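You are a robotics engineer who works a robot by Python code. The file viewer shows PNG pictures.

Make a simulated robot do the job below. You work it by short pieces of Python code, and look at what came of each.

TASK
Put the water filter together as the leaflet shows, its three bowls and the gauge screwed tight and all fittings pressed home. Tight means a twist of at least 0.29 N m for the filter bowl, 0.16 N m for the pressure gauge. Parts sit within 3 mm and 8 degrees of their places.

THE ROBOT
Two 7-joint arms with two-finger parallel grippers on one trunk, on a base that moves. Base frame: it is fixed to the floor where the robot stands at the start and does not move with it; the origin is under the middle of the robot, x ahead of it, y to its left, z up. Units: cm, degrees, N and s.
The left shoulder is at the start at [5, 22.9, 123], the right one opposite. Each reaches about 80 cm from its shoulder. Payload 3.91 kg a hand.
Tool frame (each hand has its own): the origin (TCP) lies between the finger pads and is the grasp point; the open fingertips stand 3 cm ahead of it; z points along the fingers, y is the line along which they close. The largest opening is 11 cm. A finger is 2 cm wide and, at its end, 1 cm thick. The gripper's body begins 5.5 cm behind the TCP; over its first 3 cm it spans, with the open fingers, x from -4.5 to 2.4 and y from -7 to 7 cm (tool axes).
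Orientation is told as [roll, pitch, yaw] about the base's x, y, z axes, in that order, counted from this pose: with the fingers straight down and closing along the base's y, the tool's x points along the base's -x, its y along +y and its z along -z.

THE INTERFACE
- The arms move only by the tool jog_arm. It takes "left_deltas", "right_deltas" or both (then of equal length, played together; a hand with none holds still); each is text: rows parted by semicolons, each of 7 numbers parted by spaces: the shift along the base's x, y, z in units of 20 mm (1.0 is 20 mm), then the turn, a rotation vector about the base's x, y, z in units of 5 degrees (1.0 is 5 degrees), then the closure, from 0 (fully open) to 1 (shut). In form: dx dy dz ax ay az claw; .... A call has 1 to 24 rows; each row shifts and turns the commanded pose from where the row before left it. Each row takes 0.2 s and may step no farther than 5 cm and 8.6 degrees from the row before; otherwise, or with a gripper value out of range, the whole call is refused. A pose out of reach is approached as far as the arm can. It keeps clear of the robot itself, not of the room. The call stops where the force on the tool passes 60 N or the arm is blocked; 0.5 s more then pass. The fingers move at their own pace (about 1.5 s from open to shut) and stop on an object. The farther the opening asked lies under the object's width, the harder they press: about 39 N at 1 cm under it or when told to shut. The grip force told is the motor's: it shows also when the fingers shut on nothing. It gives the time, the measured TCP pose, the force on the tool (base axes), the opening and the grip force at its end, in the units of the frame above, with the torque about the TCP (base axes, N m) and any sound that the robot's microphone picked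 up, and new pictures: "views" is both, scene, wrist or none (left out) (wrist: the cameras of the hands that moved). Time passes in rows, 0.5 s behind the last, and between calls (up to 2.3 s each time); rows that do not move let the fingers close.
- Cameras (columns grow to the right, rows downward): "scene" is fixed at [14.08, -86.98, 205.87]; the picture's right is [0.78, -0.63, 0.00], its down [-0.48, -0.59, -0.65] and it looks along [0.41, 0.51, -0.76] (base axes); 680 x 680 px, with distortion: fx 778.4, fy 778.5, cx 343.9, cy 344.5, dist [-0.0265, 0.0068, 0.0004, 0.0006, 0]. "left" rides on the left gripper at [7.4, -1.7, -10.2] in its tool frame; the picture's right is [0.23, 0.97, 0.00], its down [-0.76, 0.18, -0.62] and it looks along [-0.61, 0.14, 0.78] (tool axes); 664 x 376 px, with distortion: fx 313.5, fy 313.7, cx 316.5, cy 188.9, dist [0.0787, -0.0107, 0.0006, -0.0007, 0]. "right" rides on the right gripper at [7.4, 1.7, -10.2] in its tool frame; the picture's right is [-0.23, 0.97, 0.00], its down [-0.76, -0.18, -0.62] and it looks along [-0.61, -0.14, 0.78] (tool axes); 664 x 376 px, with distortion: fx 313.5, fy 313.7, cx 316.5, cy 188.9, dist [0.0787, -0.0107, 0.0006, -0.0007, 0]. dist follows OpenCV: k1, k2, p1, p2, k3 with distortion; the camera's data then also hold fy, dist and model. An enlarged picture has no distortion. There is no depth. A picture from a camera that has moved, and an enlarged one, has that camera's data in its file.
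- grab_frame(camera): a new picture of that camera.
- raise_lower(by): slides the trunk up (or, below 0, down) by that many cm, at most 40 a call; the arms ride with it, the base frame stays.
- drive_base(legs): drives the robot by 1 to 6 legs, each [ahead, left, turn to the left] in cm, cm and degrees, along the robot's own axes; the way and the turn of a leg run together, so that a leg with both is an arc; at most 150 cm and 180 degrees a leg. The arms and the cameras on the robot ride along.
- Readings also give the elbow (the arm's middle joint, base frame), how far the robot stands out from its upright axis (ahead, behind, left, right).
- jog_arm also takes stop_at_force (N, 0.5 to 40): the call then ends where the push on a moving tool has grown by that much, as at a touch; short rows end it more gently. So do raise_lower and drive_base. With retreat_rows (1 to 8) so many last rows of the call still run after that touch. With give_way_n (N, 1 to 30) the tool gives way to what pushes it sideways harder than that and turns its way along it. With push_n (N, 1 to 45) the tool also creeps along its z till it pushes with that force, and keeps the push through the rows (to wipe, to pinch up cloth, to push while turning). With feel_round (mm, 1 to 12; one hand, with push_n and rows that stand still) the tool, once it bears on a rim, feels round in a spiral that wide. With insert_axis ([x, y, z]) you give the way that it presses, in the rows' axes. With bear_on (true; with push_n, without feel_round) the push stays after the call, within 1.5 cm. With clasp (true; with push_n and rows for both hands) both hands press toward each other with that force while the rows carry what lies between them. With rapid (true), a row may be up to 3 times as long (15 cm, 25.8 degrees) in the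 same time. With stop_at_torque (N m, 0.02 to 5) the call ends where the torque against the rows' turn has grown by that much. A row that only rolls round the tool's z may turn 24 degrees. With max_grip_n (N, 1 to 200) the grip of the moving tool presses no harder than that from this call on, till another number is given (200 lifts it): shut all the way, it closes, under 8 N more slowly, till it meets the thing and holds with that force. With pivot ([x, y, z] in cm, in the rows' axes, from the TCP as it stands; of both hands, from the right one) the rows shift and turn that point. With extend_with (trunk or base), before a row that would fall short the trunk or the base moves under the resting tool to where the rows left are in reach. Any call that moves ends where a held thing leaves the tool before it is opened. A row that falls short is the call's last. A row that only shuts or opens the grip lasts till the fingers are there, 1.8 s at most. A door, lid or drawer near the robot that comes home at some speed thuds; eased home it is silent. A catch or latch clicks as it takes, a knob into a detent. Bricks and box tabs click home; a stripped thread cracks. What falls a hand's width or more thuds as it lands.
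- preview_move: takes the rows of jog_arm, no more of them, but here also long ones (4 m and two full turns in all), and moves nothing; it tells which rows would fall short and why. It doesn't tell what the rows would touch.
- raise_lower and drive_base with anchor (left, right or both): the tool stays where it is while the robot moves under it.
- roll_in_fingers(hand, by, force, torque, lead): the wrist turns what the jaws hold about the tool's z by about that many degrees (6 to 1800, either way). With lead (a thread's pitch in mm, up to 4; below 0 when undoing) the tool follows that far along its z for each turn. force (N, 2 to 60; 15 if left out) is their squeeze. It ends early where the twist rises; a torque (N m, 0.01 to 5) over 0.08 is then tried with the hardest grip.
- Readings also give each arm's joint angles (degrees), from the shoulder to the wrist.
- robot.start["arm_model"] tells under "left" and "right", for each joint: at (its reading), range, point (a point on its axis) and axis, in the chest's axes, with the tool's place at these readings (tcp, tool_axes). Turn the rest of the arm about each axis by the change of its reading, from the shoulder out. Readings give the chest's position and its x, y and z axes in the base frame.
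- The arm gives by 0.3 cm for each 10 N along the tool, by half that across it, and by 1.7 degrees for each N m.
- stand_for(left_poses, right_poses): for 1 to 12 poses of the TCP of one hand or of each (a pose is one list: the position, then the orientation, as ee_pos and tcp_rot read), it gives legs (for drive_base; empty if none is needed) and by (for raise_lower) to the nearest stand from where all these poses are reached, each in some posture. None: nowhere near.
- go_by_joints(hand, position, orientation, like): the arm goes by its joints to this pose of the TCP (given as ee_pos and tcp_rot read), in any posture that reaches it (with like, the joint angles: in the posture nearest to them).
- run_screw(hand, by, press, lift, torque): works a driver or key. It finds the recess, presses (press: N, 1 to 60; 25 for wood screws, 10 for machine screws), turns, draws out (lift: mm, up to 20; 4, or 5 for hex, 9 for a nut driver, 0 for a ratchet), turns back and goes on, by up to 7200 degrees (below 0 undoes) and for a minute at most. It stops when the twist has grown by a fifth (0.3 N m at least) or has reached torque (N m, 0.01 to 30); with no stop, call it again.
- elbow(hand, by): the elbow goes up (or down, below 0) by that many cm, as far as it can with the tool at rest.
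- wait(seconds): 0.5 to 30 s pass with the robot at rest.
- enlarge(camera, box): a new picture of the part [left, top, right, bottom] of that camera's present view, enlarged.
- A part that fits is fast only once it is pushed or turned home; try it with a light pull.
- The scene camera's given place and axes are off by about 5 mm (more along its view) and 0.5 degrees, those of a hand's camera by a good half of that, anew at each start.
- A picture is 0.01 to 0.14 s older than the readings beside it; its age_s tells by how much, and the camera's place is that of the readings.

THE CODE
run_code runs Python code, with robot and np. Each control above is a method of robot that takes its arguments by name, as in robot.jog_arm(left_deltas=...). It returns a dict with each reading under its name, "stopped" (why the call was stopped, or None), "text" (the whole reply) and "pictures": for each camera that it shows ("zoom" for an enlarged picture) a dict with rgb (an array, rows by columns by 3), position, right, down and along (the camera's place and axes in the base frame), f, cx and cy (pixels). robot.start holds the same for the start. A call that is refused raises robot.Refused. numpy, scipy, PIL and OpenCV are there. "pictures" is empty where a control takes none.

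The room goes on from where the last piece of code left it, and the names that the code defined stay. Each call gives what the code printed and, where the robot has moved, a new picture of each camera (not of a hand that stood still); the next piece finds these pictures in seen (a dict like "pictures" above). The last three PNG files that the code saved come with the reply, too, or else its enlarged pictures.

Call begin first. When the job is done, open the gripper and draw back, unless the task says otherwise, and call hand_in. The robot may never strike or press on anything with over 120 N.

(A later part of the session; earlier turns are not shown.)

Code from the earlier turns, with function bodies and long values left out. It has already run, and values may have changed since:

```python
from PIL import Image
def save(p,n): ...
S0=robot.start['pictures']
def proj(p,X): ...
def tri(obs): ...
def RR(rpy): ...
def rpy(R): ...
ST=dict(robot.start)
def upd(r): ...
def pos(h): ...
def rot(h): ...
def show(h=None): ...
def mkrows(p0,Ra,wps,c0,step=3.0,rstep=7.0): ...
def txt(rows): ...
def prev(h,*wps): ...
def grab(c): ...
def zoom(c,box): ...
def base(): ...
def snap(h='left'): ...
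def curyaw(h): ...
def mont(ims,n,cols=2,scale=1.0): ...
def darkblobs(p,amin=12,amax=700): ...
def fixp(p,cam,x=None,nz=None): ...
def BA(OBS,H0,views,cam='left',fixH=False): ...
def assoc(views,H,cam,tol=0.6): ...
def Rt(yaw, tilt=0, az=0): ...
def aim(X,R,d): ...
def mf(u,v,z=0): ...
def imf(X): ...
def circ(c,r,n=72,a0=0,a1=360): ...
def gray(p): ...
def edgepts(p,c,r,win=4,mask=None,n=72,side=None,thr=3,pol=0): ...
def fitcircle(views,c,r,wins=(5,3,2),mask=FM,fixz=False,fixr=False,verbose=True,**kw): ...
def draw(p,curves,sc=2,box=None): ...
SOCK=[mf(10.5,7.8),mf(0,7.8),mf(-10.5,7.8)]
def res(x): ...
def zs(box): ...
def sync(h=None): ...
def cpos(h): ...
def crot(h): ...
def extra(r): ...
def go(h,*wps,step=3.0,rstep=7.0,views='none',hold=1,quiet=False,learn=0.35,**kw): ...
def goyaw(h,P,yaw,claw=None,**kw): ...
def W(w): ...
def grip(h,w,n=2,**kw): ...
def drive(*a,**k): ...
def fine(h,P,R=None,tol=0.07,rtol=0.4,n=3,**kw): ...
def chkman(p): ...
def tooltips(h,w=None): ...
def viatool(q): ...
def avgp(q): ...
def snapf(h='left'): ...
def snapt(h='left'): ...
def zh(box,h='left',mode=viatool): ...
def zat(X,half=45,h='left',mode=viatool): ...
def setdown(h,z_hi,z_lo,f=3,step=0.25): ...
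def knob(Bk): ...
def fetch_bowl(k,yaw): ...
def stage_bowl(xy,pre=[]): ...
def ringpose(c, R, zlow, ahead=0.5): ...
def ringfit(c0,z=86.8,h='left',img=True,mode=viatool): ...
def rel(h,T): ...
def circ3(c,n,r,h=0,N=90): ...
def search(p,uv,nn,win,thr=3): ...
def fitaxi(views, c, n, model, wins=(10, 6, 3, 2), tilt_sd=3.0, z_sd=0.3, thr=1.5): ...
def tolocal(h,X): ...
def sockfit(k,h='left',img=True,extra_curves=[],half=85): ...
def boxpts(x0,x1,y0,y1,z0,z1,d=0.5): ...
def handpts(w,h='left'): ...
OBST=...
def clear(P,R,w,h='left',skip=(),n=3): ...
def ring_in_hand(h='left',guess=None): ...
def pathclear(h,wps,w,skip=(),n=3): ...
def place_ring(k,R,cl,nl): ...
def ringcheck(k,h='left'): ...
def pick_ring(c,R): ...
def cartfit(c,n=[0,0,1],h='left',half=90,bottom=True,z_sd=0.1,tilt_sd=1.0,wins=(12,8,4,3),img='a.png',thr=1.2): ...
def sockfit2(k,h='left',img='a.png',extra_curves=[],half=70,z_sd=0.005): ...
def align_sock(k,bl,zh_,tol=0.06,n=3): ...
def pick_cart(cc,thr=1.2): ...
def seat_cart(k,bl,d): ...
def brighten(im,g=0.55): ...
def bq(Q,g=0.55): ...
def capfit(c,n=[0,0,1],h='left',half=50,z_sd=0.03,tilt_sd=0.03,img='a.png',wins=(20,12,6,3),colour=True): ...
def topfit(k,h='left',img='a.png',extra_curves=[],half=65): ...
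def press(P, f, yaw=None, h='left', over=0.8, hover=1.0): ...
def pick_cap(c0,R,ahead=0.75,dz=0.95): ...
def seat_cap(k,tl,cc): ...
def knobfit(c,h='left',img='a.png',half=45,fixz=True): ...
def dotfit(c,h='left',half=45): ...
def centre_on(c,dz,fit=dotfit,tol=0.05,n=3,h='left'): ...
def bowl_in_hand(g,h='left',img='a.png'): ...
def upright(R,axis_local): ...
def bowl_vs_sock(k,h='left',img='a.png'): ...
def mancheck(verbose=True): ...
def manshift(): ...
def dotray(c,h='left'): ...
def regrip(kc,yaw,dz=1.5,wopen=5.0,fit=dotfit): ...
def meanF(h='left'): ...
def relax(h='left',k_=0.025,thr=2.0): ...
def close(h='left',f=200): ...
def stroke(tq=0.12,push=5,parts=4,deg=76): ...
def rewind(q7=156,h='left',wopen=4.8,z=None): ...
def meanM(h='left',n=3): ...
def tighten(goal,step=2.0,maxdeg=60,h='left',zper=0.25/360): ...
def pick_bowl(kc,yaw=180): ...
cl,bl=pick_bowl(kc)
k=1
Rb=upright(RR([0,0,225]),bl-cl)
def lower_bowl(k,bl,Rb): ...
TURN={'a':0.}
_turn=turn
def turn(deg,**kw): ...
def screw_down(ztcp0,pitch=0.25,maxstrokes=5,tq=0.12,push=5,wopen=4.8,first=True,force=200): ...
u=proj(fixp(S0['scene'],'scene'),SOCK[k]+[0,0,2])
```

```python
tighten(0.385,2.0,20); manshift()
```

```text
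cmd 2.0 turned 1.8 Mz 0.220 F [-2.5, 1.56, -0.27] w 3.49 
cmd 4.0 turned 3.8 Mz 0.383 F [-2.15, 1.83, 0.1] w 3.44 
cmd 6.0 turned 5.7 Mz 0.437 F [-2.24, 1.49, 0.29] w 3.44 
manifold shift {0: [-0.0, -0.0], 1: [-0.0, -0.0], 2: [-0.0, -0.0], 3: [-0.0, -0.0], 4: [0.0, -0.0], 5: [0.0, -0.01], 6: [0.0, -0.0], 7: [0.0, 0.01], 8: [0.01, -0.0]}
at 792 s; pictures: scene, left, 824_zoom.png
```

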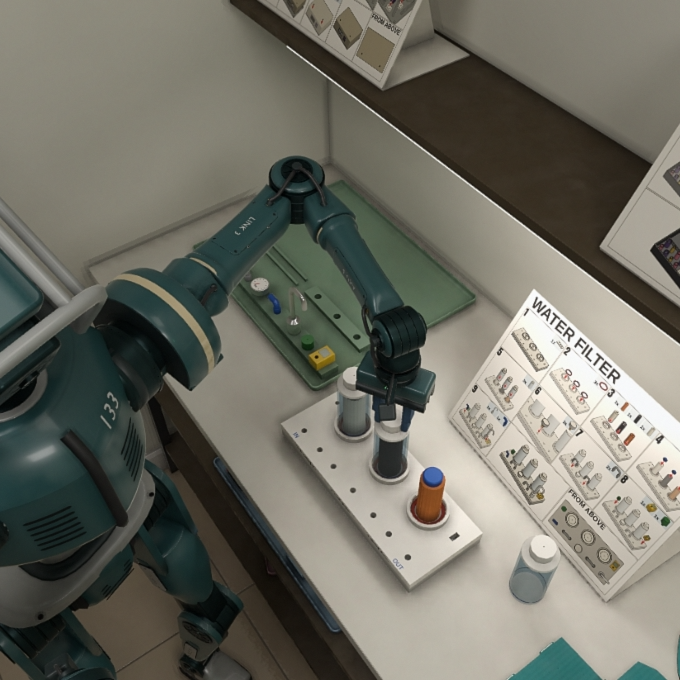

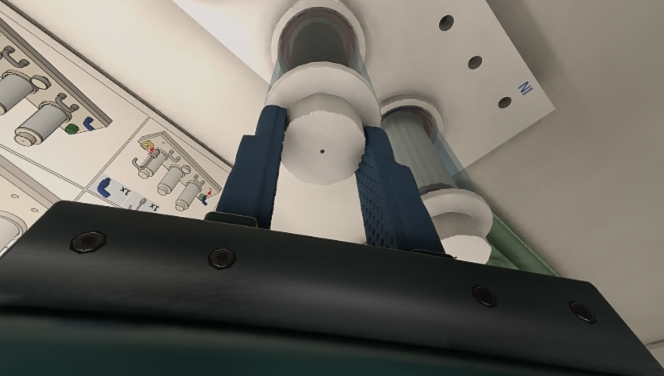

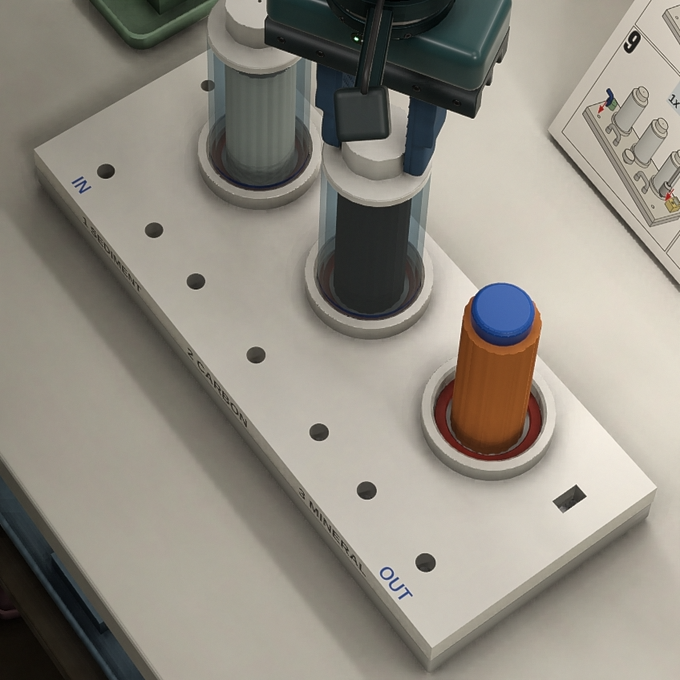

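```python
print(meanM('left',4))
grip('left',5.2,n=3); sync('left')
kc=SOCK[1]+[0,0,14.85]
go('left',([kc[0],kc[1],kc[2]+4.4],),hold=2); c,Q=dotfit(kc); print('knob rel',c-SOCK[1])
OBST['c1']=(SOCK[1][0],SOCK[1][1],2.9,104.7)
kc=np.array([68.6,-64.0,100.5])
path=[([65,-48,111],RR([0,0,100])),(kc+[0,0,8],RR([0,0,160]))]
print(pathclear('left',path,5.2),prev('left',*path,(kc+[0,0,1.5],RR([0,0,160])),(kc+[-2,2,12],RR([0,0,160]))))
r=go('left',*path); show('left')
```

```text
[-0.03 -0.02  0.24]
knob rel [ 0.1   0.05 14.85]
[(1.6, 'finger', 'c1', (65, -37, 109)), (4.5, 'finger', 'sb2', (69, -64, 108)), (5.8, 'finger', 'c2', (65, -40, 110))] every row is in reach
left p [ 68.46 -63.94 108.49] r [ -0.3   0.2 160.5] F [-0.3  1.1  0.3] M [0.03 0.01 0.06] w 5.24 g 0.0 q [  77.   34.  -59.   51. -114.  102.   64.] el [ 63. -35. 123.]
at 800 s; pictures: scene, left, 831_zoom.png
```

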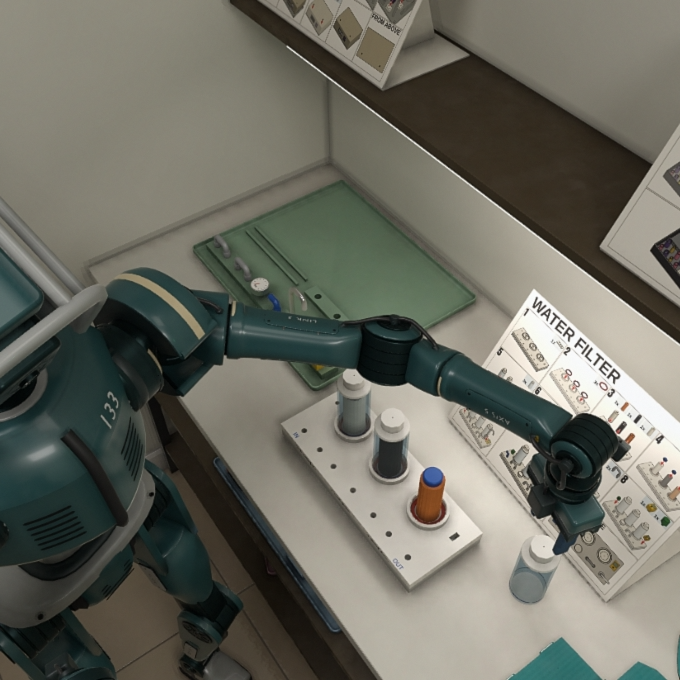

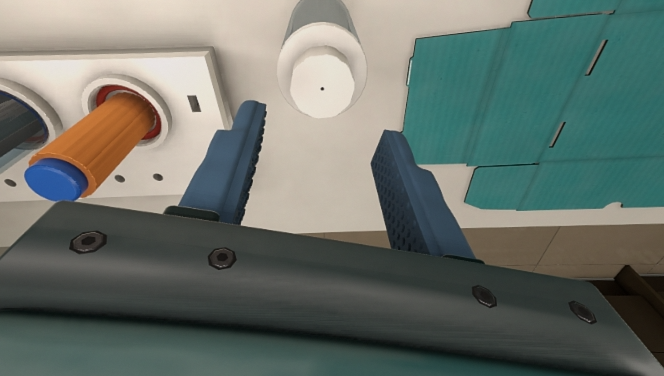

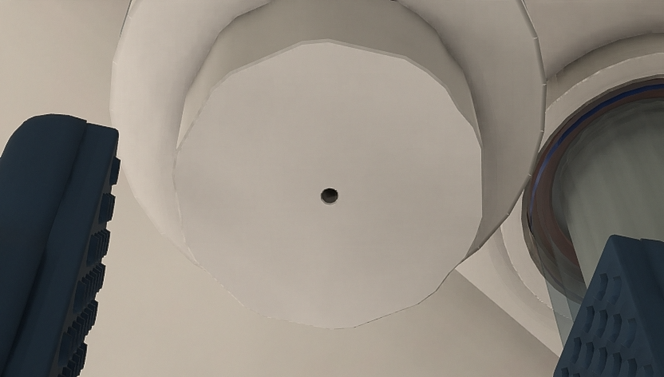

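```python
cl,bl=pick_bowl(kc,160); del OBST['sb2']
k=2; Rb=upright(RR([0,0,215]),bl-cl)
T=SOCK[k]+[0,0,13.0]-Rb@bl
path=[([67.5,-62,112],RR([0,0,170])),([66,-55,119.5],RR([0,0,190])),(T+[0,0,1],Rb),(T,Rb)]
print(prev('left',*path,(T-[0,0,12],Rb)))
r=go('left',*path,step=2.5,hold=2); show('left')
b=pos('left')+rot('left')@bl; print(b-SOCK[k])
Q=zh([200,0,440,136]); Image.fromarray(draw(Q,[circ(b,2.88),circ(SOCK[k]+[0,0,11.45],1.6),circ(SOCK[k]+[0,0,10.5],1.97)],2)).save('a.png')
```

```text
need [-0.15 -0.   -0.14]
need [ 0.09 -0.01 -0.03]
left p [ 68.89 -64.1  102.12] r [ -0.3   0.1 160.3] F [ 0.  -0.4 -0.9] M [0.   0.01 0.  ] w 3.43 g 39.6 q [  72.   33.  -60.   48. -115.   94.   62.] el [ 63. -35. 120.]
left p [ 68.82 -63.94 105.02] r [ -0.3   0.1 160.3] F [ 0.3 -0.8 -0.5] M [-0.01 -0.01 -0.03] w 3.43 g 39.1 q [  75.   33.  -60.   49. -114.   97.   62.] el [ 63. -35. 121.]
fit [ 68.8 -63.9  89. ] lean [-0.  0.] n 42 mad px 0.26
top [-0.07  0.03  1.62] bottom [-0.06  0.05 16.02]
every row is in reach
left p [ 64.16 -45.19 118.63] r [   0.2   -0.1 -144.9] F [ 0.   0.3 -1.5] M [0.02 0.   0.  ] w 3.43 g 38.8 q [ 91.  71. -72. 105. -84. 108. 142.] el [ 71. -18. 128.]
[-0.12 -0.14 12.95]
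at 809 s; pictures: scene, left, b.png, a.png
```

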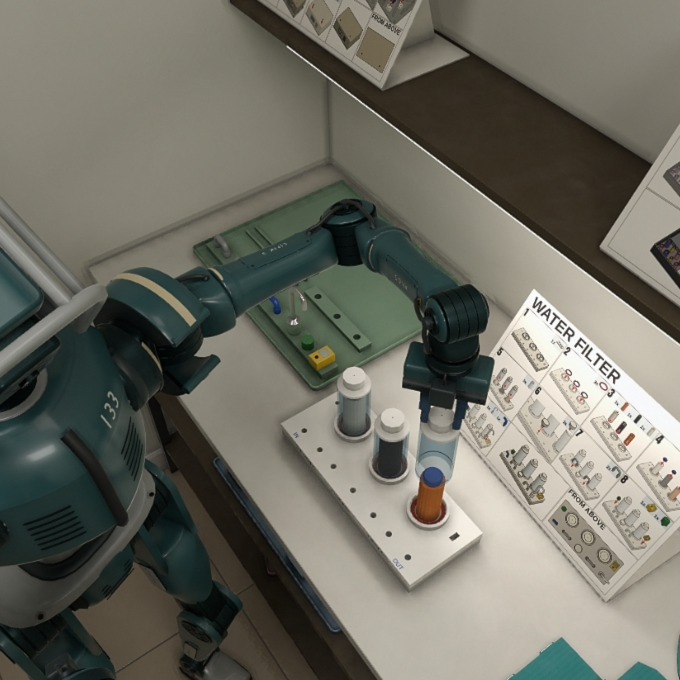

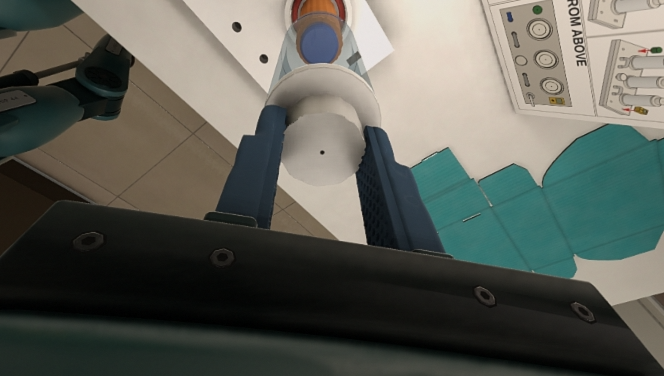

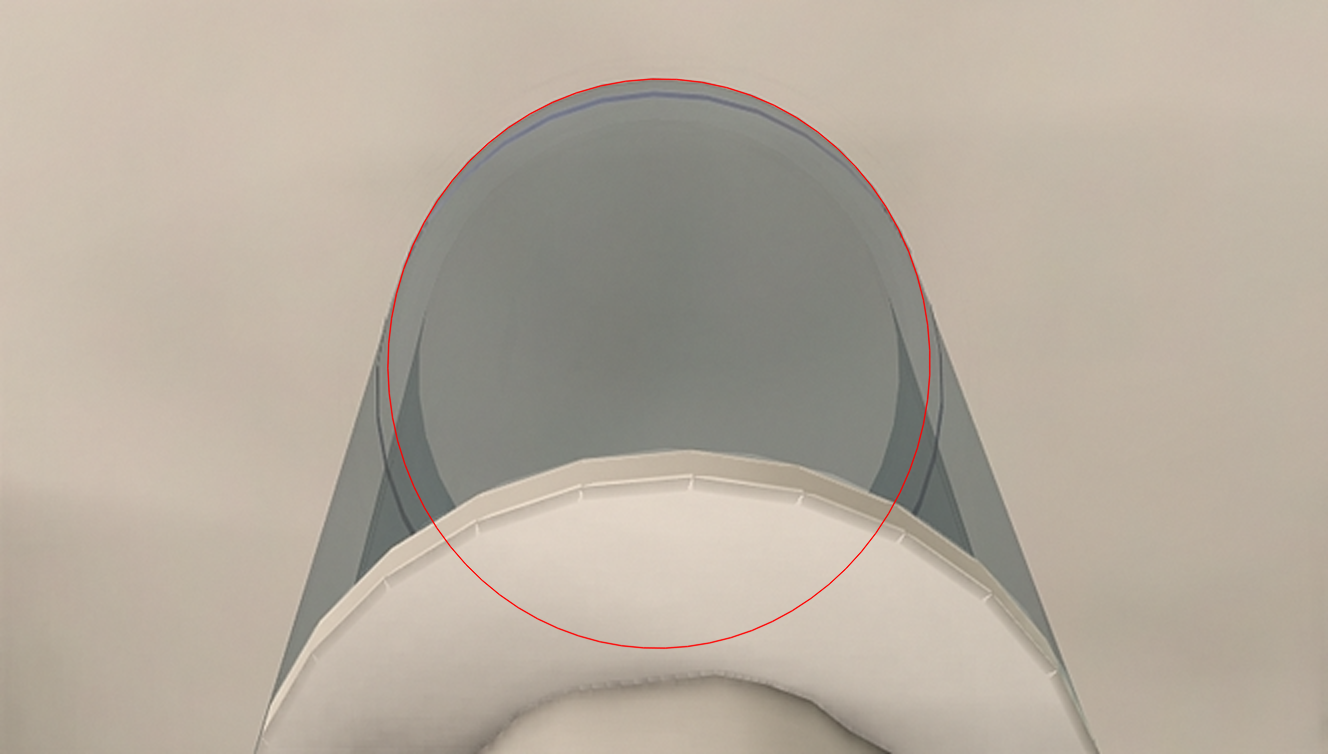

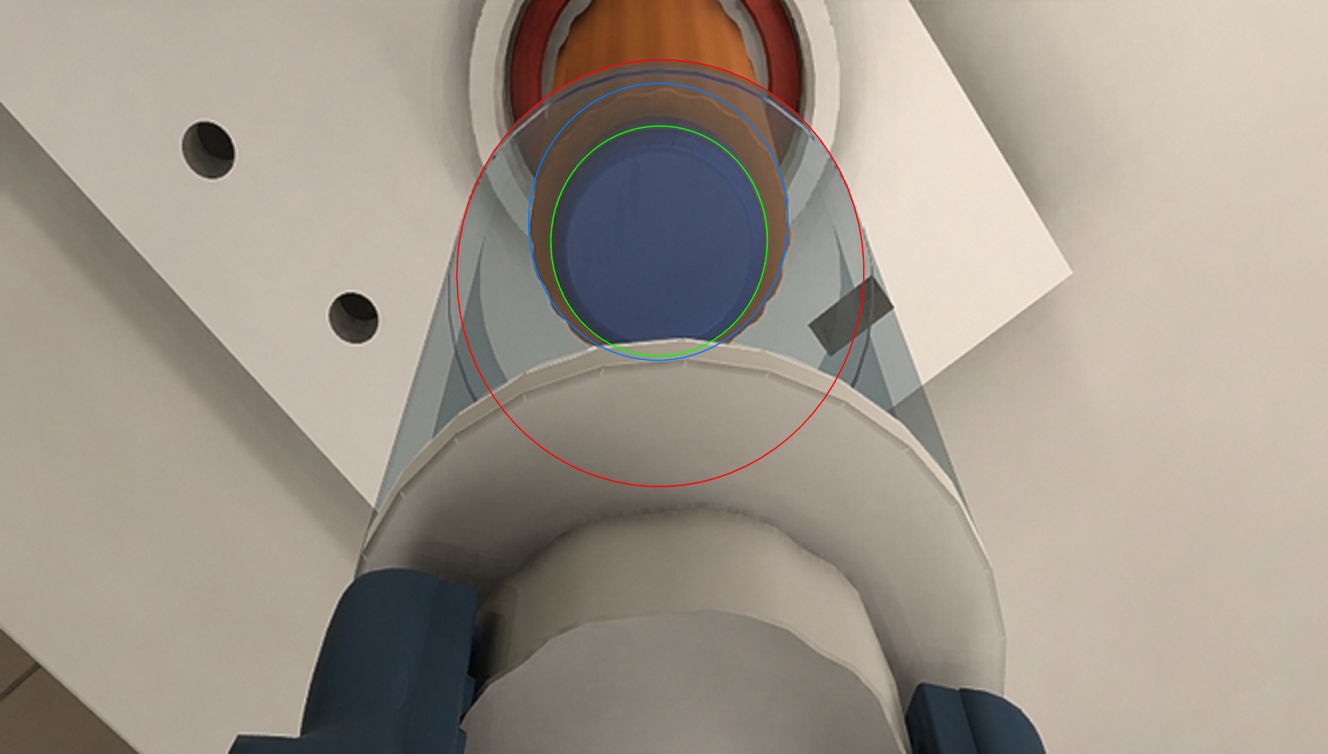

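```python
lower_bowl(k,bl,Rb)
```

```text
left p [ 64.26 -45.06 107.96] r [   0.2   -0.1 -144.9] F [-0.2  0.3 -0.8] M [ 0.02 -0.04  0.01] w 3.43 g 39.2 q [ 78.  74. -77. 109. -93.  92. 142.] el [ 71. -16. 126.]
fit [ 64.34 -45.13  89.66] lean [-0. -0.] n 66 mad px 0.43
socket off [0.06 0.06 0.  ]
need [ 0.09  0.06 -2.28]
fit [ 64.3  -45.17  89.66] lean [-0.  0.] n 36 mad px 0.43
socket off [ 0.02  0.02 -0.  ]
need [-0.14 -0.04 -1.74]
fit [ 64.35 -45.19  89.66] lean [-0. -0.] n 75 mad px 0.38
socket off [0.07 0.   0.  ]
need [ 0.15  0.03 -1.59]
  >> stopped in row 8 (left hand): the force on the tool changed by as much as was asked; the commanded pose now lies on the row's line, as far along as the tool got
left p [ 64.34 -45.1  106.79] r [   0.1   -0.1 -144.9] F [-0.5 -1.6 -0.7] M [ 0.03 -0.01 -0.01] w 3.43 g 38.9 q [ 77.  74. -78. 108. -93.  91. 141.] el [ 71. -16. 125.]
bottom rel [ 0.04 -0.03  1.11]
at 819 s; pictures: scene, left, a.png, b.png
```

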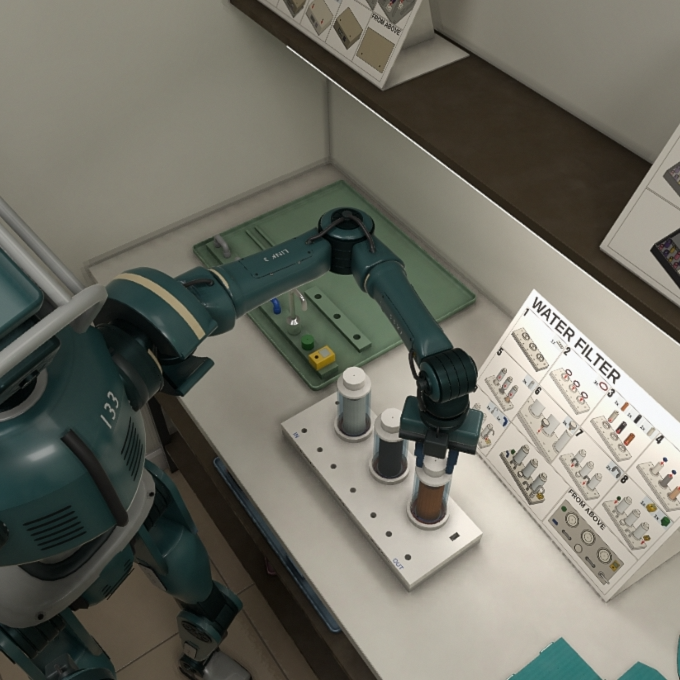

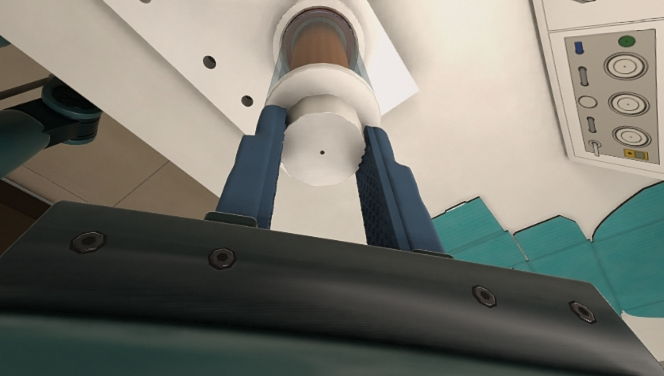

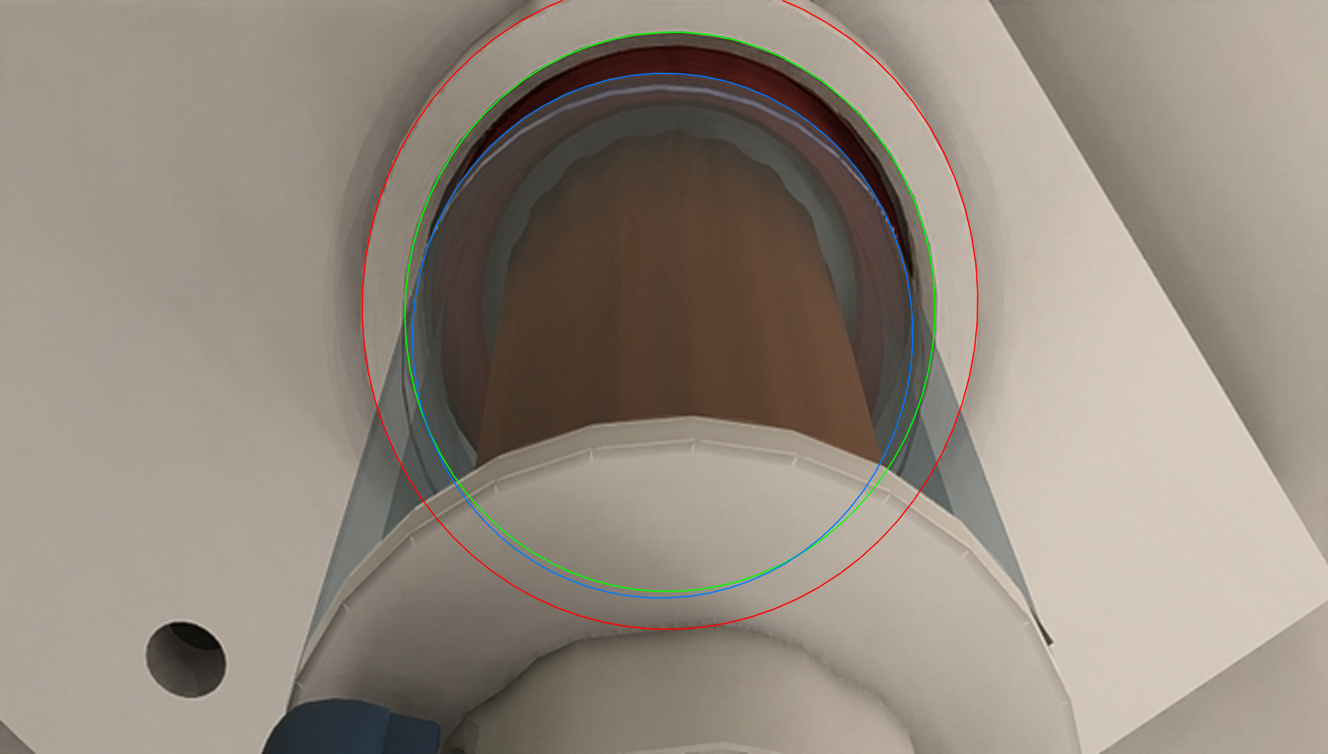

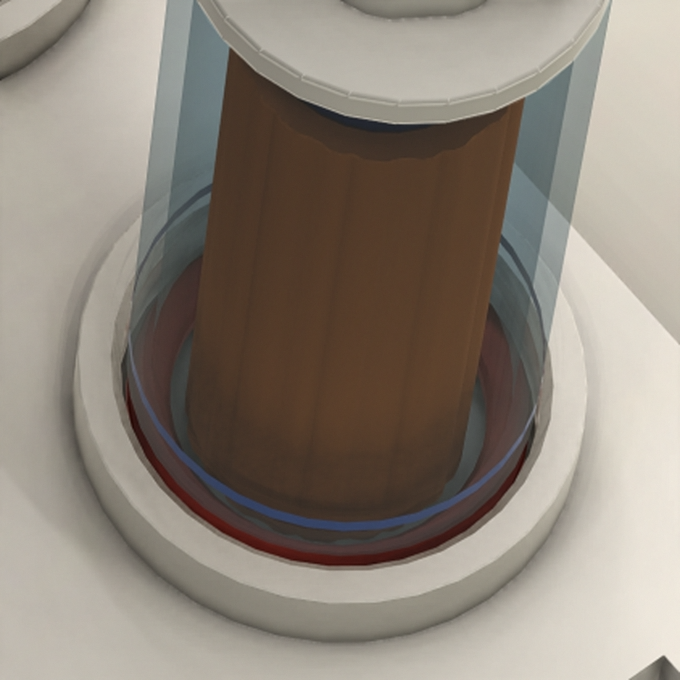

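```python
def screw_down(ztcp0,pitch=0.25,maxstrokes=5,tq=0.12,push=5,wopen=4.8,first=True,force=200,span=270,parts=3):
    for s_ in range(maxstrokes):
        if s_>0 or not first:
            rewind(q7=ST['left_joint angles'][6]+span,z=ztcp0-pitch*TURN['a']/360,wopen=wopen); close(f=force); show('left')
        r=stroke(tq=tq,push=push,deg=span/parts,parts=parts); print('total',round(TURN['a']))
        if r: return r
TURN['a']=0
r=screw_down(106.85,maxstrokes=5)
```

```text
turned 89.8 dz -0.09 p [ 64.35 -45.23 106.7 ] r [0.0, -0.2] F [0.3, -2.3, 3.9] M [0.11, 0.05, 0.0] w 3.43 q7 51.3 
  relaxed [ 0.85 -3.23  3.73] -> [-0.37, -1.41, 6.11]
turned 89.9 dz -0.04 p [ 64.29 -45.16 106.66] r [0.1, -0.1] F [-0.5, -1.4, 3.0] M [0.05, 0.0, 0.05] w 3.43 q7 -38.4 
turned 90.1 dz 0.09 p [ 64.41 -45.13 106.75] r [0.2, -0.2] F [-2.7, -0.1, 3.7] M [0.03, 0.01, 0.06] w 3.43 q7 -128.6 
  relaxed [-2.79  0.04  4.33] -> [-0.04, 0.07, 5.33]
total 270
left p [ 64.44 -45.06 106.32] r [  -0.1   -0.1 -144.9] F [ 1.  -1.6  1. ] M [-0.05 -0.03  0.02] w 3.48 g 39.1 q [ 67.  72. -66. 108. -96.  94. 141.] el [ 71. -16. 123.]
turned 90.1 dz -0.21 p [ 64.43 -45.27 106.11] r [-0.1, 0.1] F [1.4, -3.5, 5.8] M [0.14, -0.01, 0.0] w 3.48 q7 51.1 
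  relaxed [ 1.25 -4.54  4.94] -> [0.68, -1.02, 6.57]
turned 90.0 dz 0.10 p [ 64.25 -45.17 106.21] r [-0.1, 0.0] F [0.1, -2.6, 5.1] M [0.12, -0.01, 0.04] w 3.48 q7 -38.8 
  relaxed [-0.14 -2.16  4.79] -> [-0.53, -2.16, 6.31]
turned 90.1 dz -0.20 p [ 64.33 -45.26 106.01] r [-0.2, 0.0] F [-1.5, 1.5, 5.4] M [0.02, 0.01, 0.09] w 3.48 q7 -129.1 
total 540
left p [ 64.39 -45.23 106.27] r [   0.    -0.3 -145.2] F [-0.6  1.1 -0.2] M [ 0.03  0.04 -0.02] w 3.46 g 39.1 q [ 60.  71. -58. 108. -97.  97. 140.] el [ 71. -16. 122.]
turned 90.0 dz -0.13 p [ 64.31 -45.21 106.14] r [-0.1, -0.3] F [1.1, 0.4, 3.3] M [0.06, 0.06, 0.03] w 3.46 q7 50.6 
turned 89.9 dz 0.01 p [ 64.33 -45.18 106.15] r [-0.2, -0.2] F [0.9, 0.5, 4.8] M [0.01, 0.07, 0.05] w 3.46 q7 -39.0 
turned 89.9 dz 0.01 p [ 64.39 -45.13 106.16] r [-0.1, -0.3] F [0.2, 1.1, 5.5] M [0.08, 0.04, 0.03] w 3.46 q7 -129.0 
total 810
left p [ 64.43 -45.1  105.98] r [   0.    -0.1 -145.3] F [ 0.3 -0.2 -0.2] M [ 0.   -0.01 -0.02] w 3.45 g 38.9 q [  53.   69.  -49.  108. -100.   99.  140.] el [ 70. -16. 121.]
turned 89.7 dz -0.15 p [ 64.33 -45.23 105.83] r [-0.1, -0.2] F [-0.4, -0.8, 4.2] M [0.01, -0.02, 0.05] w 3.45 q7 50.4 
turned 90.3 dz 0.02 p [ 64.4  -45.16 105.85] r [-0.1, -0.1] F [0.2, 0.2, 4.5] M [0.06, 0.03, 0.05] w 3.45 q7 -39.7 
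turned 81.8 dz -0.05 p [ 64.4  -45.16 105.8 ] r [-0.1, -0.1] F [0.2, -0.2, 0.8] M [0.02, 0.01, -0.16] w 3.45 q7 -121.4 stopped in row 12 (left hand): the torque grew by the amount asked; the commanded pose is now the measured one
total 1072
at 889 s; pictures: scene, left
```

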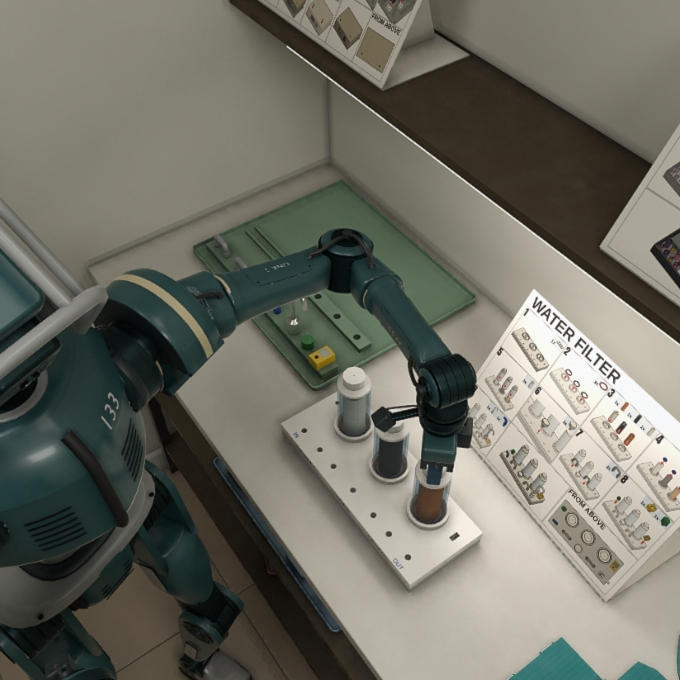

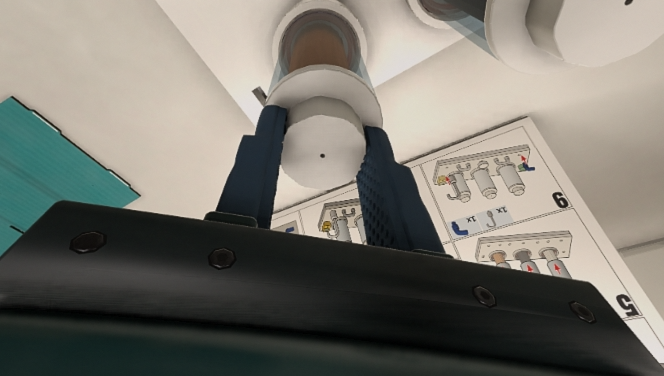

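```python
tighten(0.40,2.0,32); manshift(); u=proj(fixp(S0['scene'],'scene'),SOCK[k]+[0,0,2]); save(zs([u[0]-29,u[1]-29,u[0]+29,u[1]+29]),'b.png')
```

```text
cmd 2.0 turned 1.4 Mz 0.137 F [0.72, -0.11, 2.23] w 3.45 
cmd 4.0 turned 3.4 Mz 0.160 F [-1.94, 1.68, 0.31] w 3.45 
cmd 6.0 turned 5.6 Mz 0.187 F [-1.88, 1.73, 0.35] w 3.45 
cmd 8.0 turned 7.3 Mz 0.203 F [-0.08, -0.16, 2.53] w 3.45 
cmd 10.0 turned 9.3 Mz 0.223 F [-1.65, 2.06, 0.14] w 3.45 
cmd 12.0 turned 11.5 Mz 0.243 F [-0.25, 0.02, 0.27] w 3.45 
cmd 14.0 turned 13.3 Mz 0.303 F [-0.09, 0.44, 2.23] w 3.45 
cmd 16.0 turned 15.2 Mz 0.313 F [-0.38, 0.1, 0.21] w 3.45 
cmd 18.0 turned 17.3 Mz 0.357 F [-0.37, -0.32, 0.31] w 3.45 
cmd 20.0 turned 19.1 Mz 0.397 F [-0.19, 0.15, 2.21] w 3.45 
cmd 22.0 turned 20.9 Mz 0.410 F [-0.31, 0.1, -0.09] w 3.45 
manifold shift {0: [-0.0, -0.0], 1: [-0.0, -0.0], 2: [0.0, -0.0], 3: [0.01, 0.0], 4: [0.02, -0.01], 5: [0.02, -0.01], 6: [0.02, -0.0], 7: [0.0, 0.01], 8: [0.03, 0.0]}
at 910 s; pictures: scene, left, b.png
```

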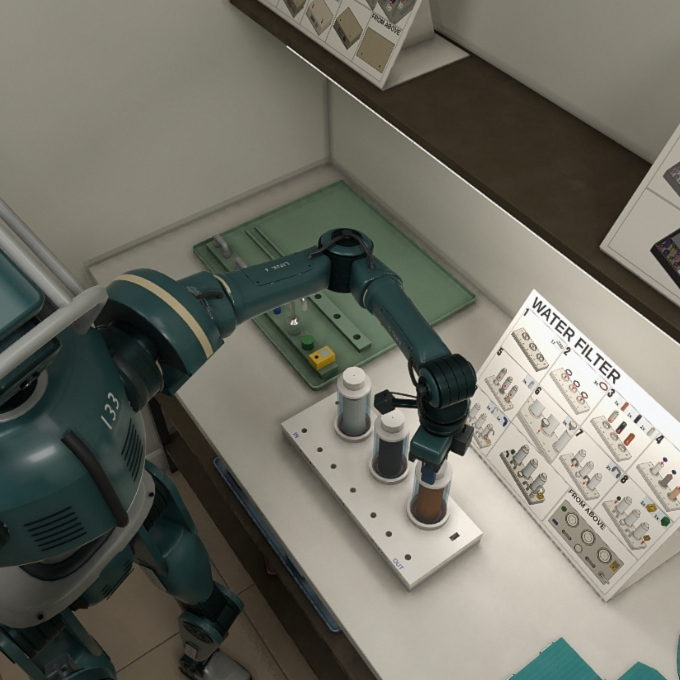

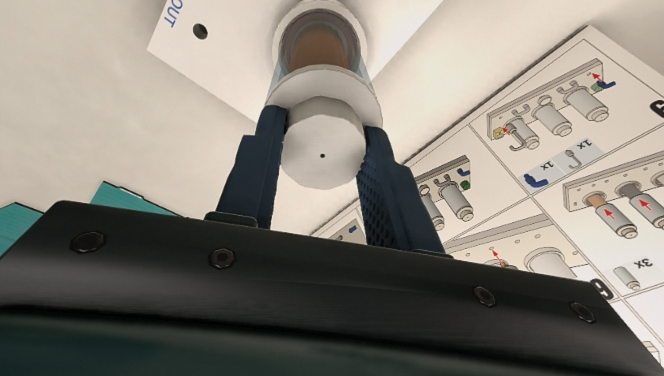

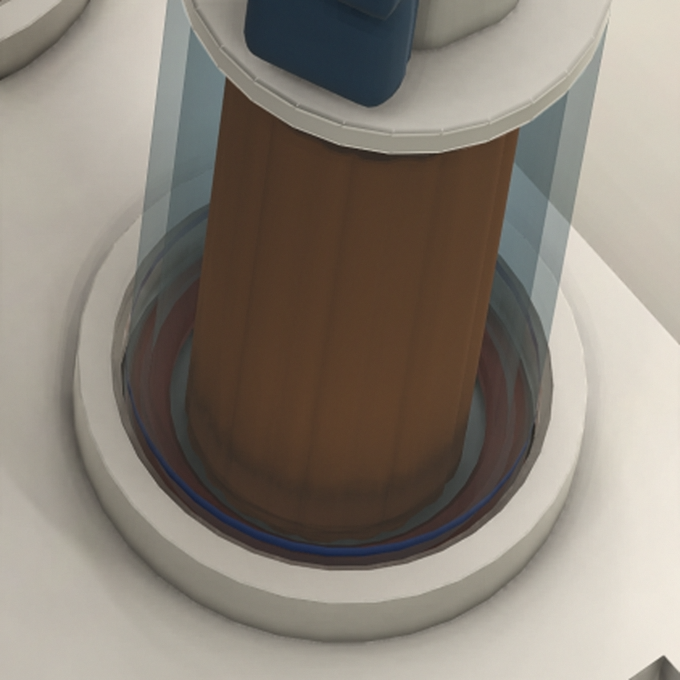

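```python
grip('left',5.2,n=3); sync('left')
kc=SOCK[2]+[0,0,14.85]
go('left',([kc[0],kc[1],kc[2]+5.0],),hold=2); c,Q=dotfit(kc); print('knob rel',c-SOCK[2])
OBST['c2']=(SOCK[2][0],SOCK[2][1],2.9,104.7)
r=go('left',([64,-45,113],)); r=goyaw('left',[60,-38,114],30,claw=0.0); show('left')
r=upd(robot.elbow(hand='left',by=4)); sync('left'); show('left')
c_,th=base(); r=drive(-1.0,0,0); r=drive(0,0,-45-th); show()
c_,th=base(); r=drive(17.0-c_[0],-3-c_[1]); show()
```

```text
knob rel [ 0.09  0.05 14.85]
left p [ 59.92 -38.19 113.95] r [ 0.  -0.3 29.9] F [ 0.7 -0.1  0. ] M [0.03 0.01 0.01] w 10.99 g 0.1 q [ 61.  81. -46. 126. -85. 105. -34.] el [ 70. -11. 125.]
left p [ 60.08 -38.27 114.24] r [ 0.   0.  29.8] F [ 0.6 -1.6  1.5] M [0.09 0.   0.01] w 10.99 g 0.2 q [ 96.  84. -87. 126. -84.  97. -35.] el [ 70. -10. 129.]
drive dt 1.1 None (array([ 15.61, -17.29, 128.33]), np.float64(-71.8150754429768)) [15.69, -17.32, -72.0] [41.6, 29.5, 59.7, 52.9]
drive dt 1.8 None (array([ 15.65, -17.31, 128.33]), np.float64(-45.58748298414262)) [15.54, -17.2, -45.5] [41.6, 29.5, 59.7, 52.9]
left p [ 63.83 -16.94 113.93] r [ 0.2 -0.1 56. ] F [-0.4 -0.5 -0.2] M [0.   0.01 0.  ] w 10.99 g 0.0 q [ 96.  84. -87. 126. -84.  97. -35.] el [ 61.  13. 129.]
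right p [ 27.24 -57.86 119.39] r [  0.    0.1 -45.5] F [ 0.9 -0.4  0.2] M [ 0.04 -0.01 -0.01] w 11.0 g 0.2 q [  94.   53.  -74.  120.  -78.  105. -110.] el [ -0. -68. 130.]
drive dt 2.0 None (array([ 17.04,  -2.98, 128.4 ]), np.float64(-45.67661059256858)) [17.22, -3.23, -45.6] [41.6, 29.5, 59.8, 52.8]
left p [ 65.27  -2.68 113.99] r [ 0.2  0.  56. ] F [-0.7 -0.2  1.2] M [ 0.02  0.02 -0.02] w 10.99 g 0.1 q [ 96.  84. -87. 126. -84.  97. -35.] el [ 63.  27. 129.]
right p [ 28.78 -43.56 119.39] r [ -0.1   0.  -45.7] F [ 0.5 -0.1  0.3] M [-0.02 -0.01 -0.01] w 11.0 g 0.1 q [  94.   53.  -74.  120.  -78.  105. -110.] el [  1. -53. 130.]
at 924 s; pictures: scene, right, left, 930_zoom.png
```

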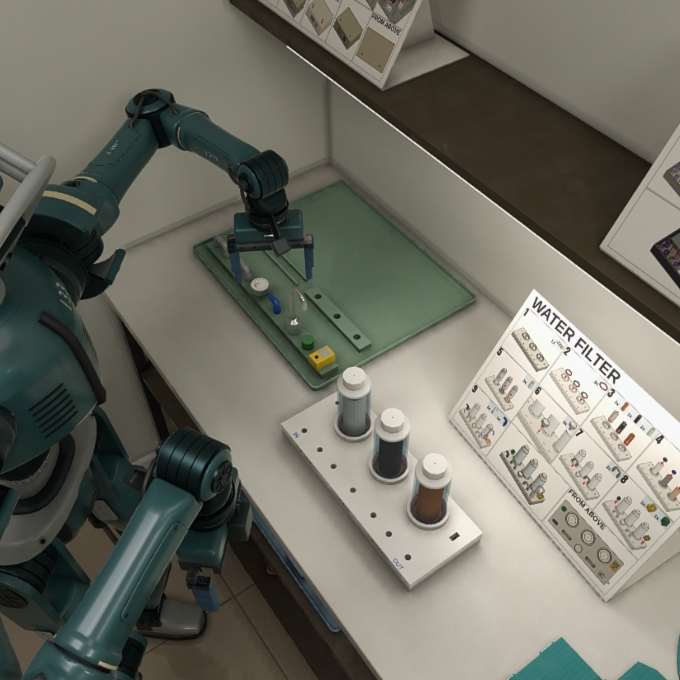

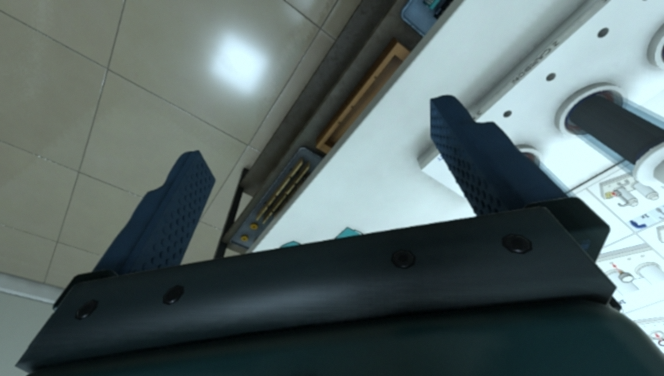

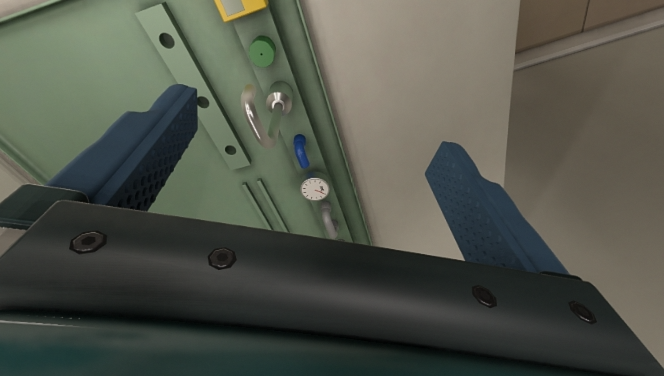

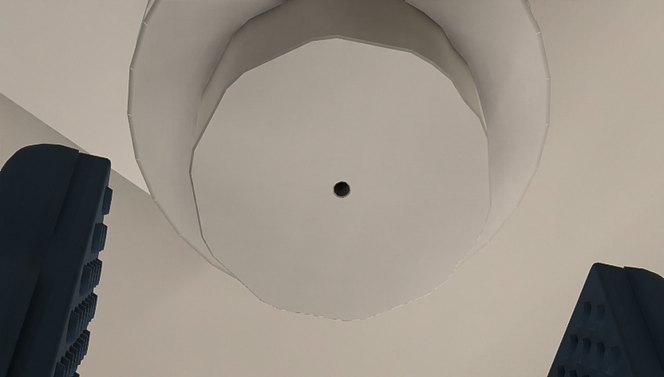

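```python
show()
p=snapf(); save(p,'a.png')
S=fixp(robot.grab_frame(camera='scene')['pictures']['scene'],'scene')
uv=proj(S,np.array([[72,-10,86],[72,35,86],[72,2,103]]));print(uv)
z=zs([uv[:,0].min()-25,uv[:,1].min()-25,uv[:,0].max()+25,uv[:,1].max()+25]); save(z,'b.png'); save(S,'c.png')
```

```text
left p [ 65.27  -2.68 113.99] r [ 0.2  0.  56. ] F [-0.7 -0.2  1.2] M [ 0.02  0.02 -0.02] w 10.99 g 0.1 q [ 96.  84. -87. 126. -84.  97. -35.] el [ 63.  27. 129.]
right p [ 28.78 -43.56 119.39] r [ -0.1   0.  -45.7] F [ 0.5 -0.1  0.3] M [-0.02 -0.01 -0.01] w 11.0 g 0.1 q [  94.   53.  -74.  120.  -78.  105. -110.] el [  1. -53. 130.]
[[332.86 373.94]
 [209.47 253.44]
 [291.9  278.98]]
at 924 s; pictures: a.png, b.png, c.png
```

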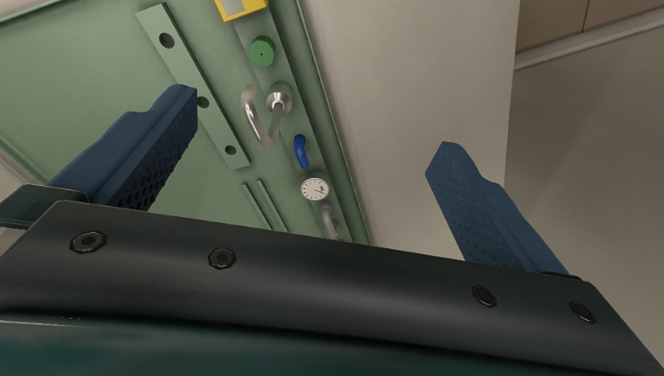

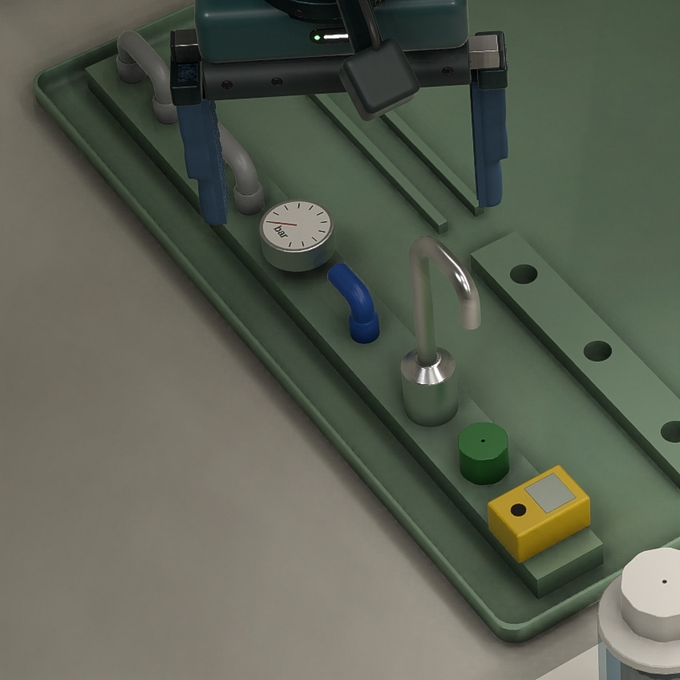

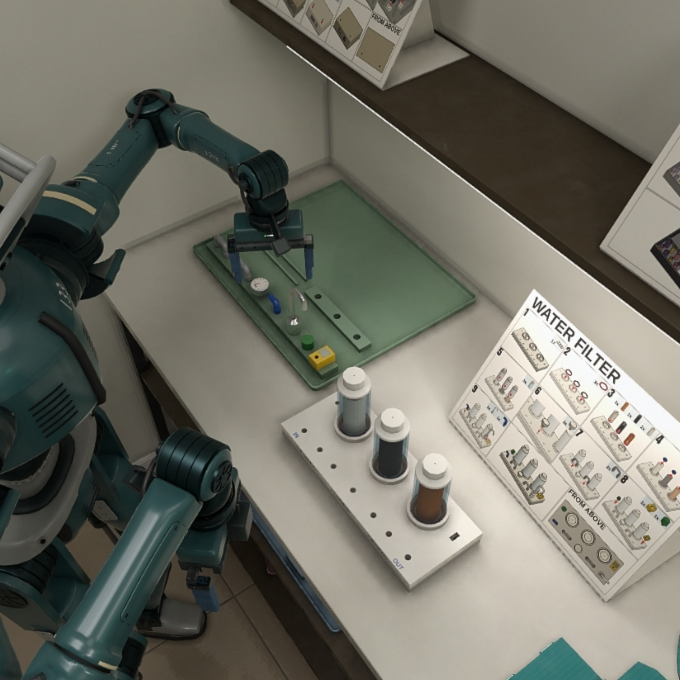

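```python
z=zs([535,485,635,585]); save(z,'a.png')
z=zs([490,395,660,565]); save(z,'b.png')
print(prev('left',([68,15,110],RR([0,0,-4])),([70,27,108],RR([0,0,-4]))))
print(prev('left',([70,15,110],RR([0,0,86])),([72,30,100],RR([0,0,86]))))
```

```text
every row is in reach
every row is in reach
at 924 s; pictures: scene, a.png, b.png
```

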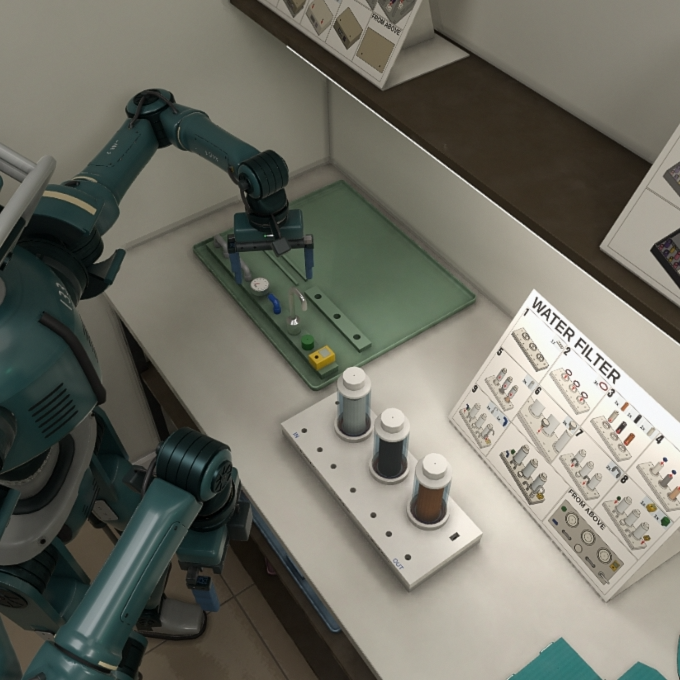

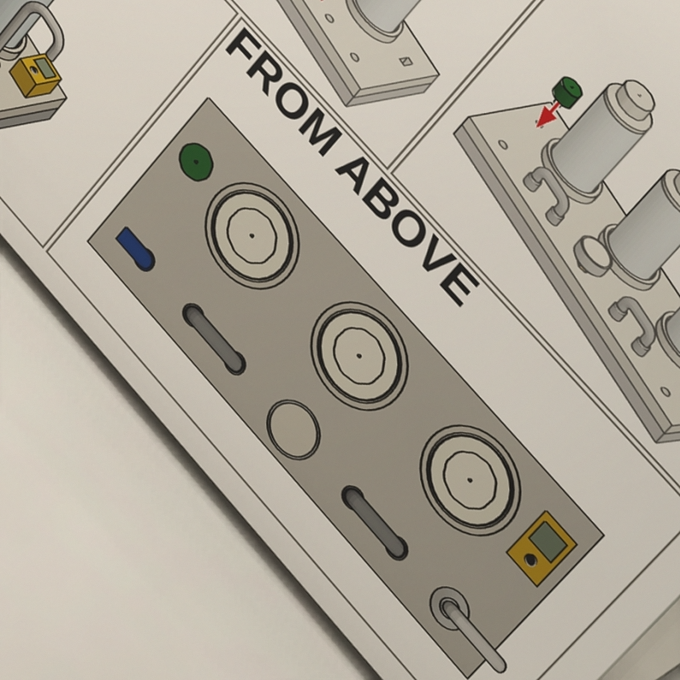

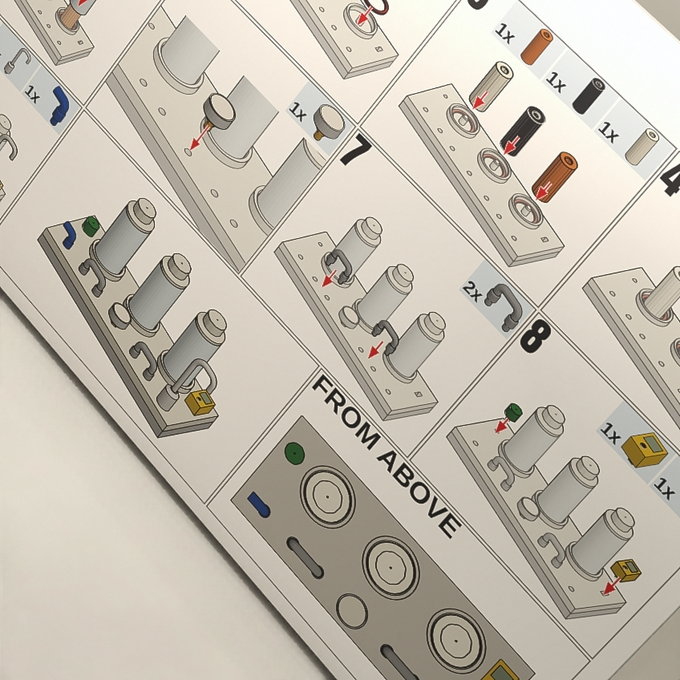

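```python
RK=[]
def view(P,yaw,R=None):
    if R is None: r=goyaw('left',P,yaw,claw=0)
    else: r=go('left',(P,R,0))
    go('left',(None,),hold=1,learn=0)
    p=snapf(); RK.append(p); show('left'); return p
view([68,8,112],20)
view([70,16,106],-4)
view([70,16,99],-4)
view([71,26,99],-4)
mont(RK[-4:],'a.png',2)
```

```text
left p [ 68.02   8.   111.88] r [-0.1 -0.1 20. ] F [-0.1 -0.3  0.4] M [-0.03  0.02  0.03] w 10.99 g 0.2 q [ 94. 104. -86. 126. -87.  96. -92.] el [ 55.  35. 128.]
left p [ 69.79  15.98 106.03] r [-0.2  0.  -4.1] F [ 0.1  0.2 -0.5] M [-0.01 -0.01  0.  ] w 10.99 g 0.0 q [  90.  116.  -95.  121.  -92.   86. -134.] el [ 49.  38. 127.]
left p [70.   16.16 98.89] r [-0.2  0.  -4.1] F [ 0.  -0.1 -0.1] M [ 0.01 -0.01  0.02] w 10.99 g 0.1 q [  87.  113. -106.  118.  -98.   73. -133.] el [ 51.  37. 128.]
left p [71.07 26.01 99.15] r [-0.2  0.  -4.1] F [-0.4 -0.5 -0.3] M [ 0.   -0.01 -0.04] w 10.99 g 0.1 q [  85.  123. -104.  108.  -93.   71. -153.] el [ 46.  39. 127.]
at 932 s; pictures: scene, left, a.png
```

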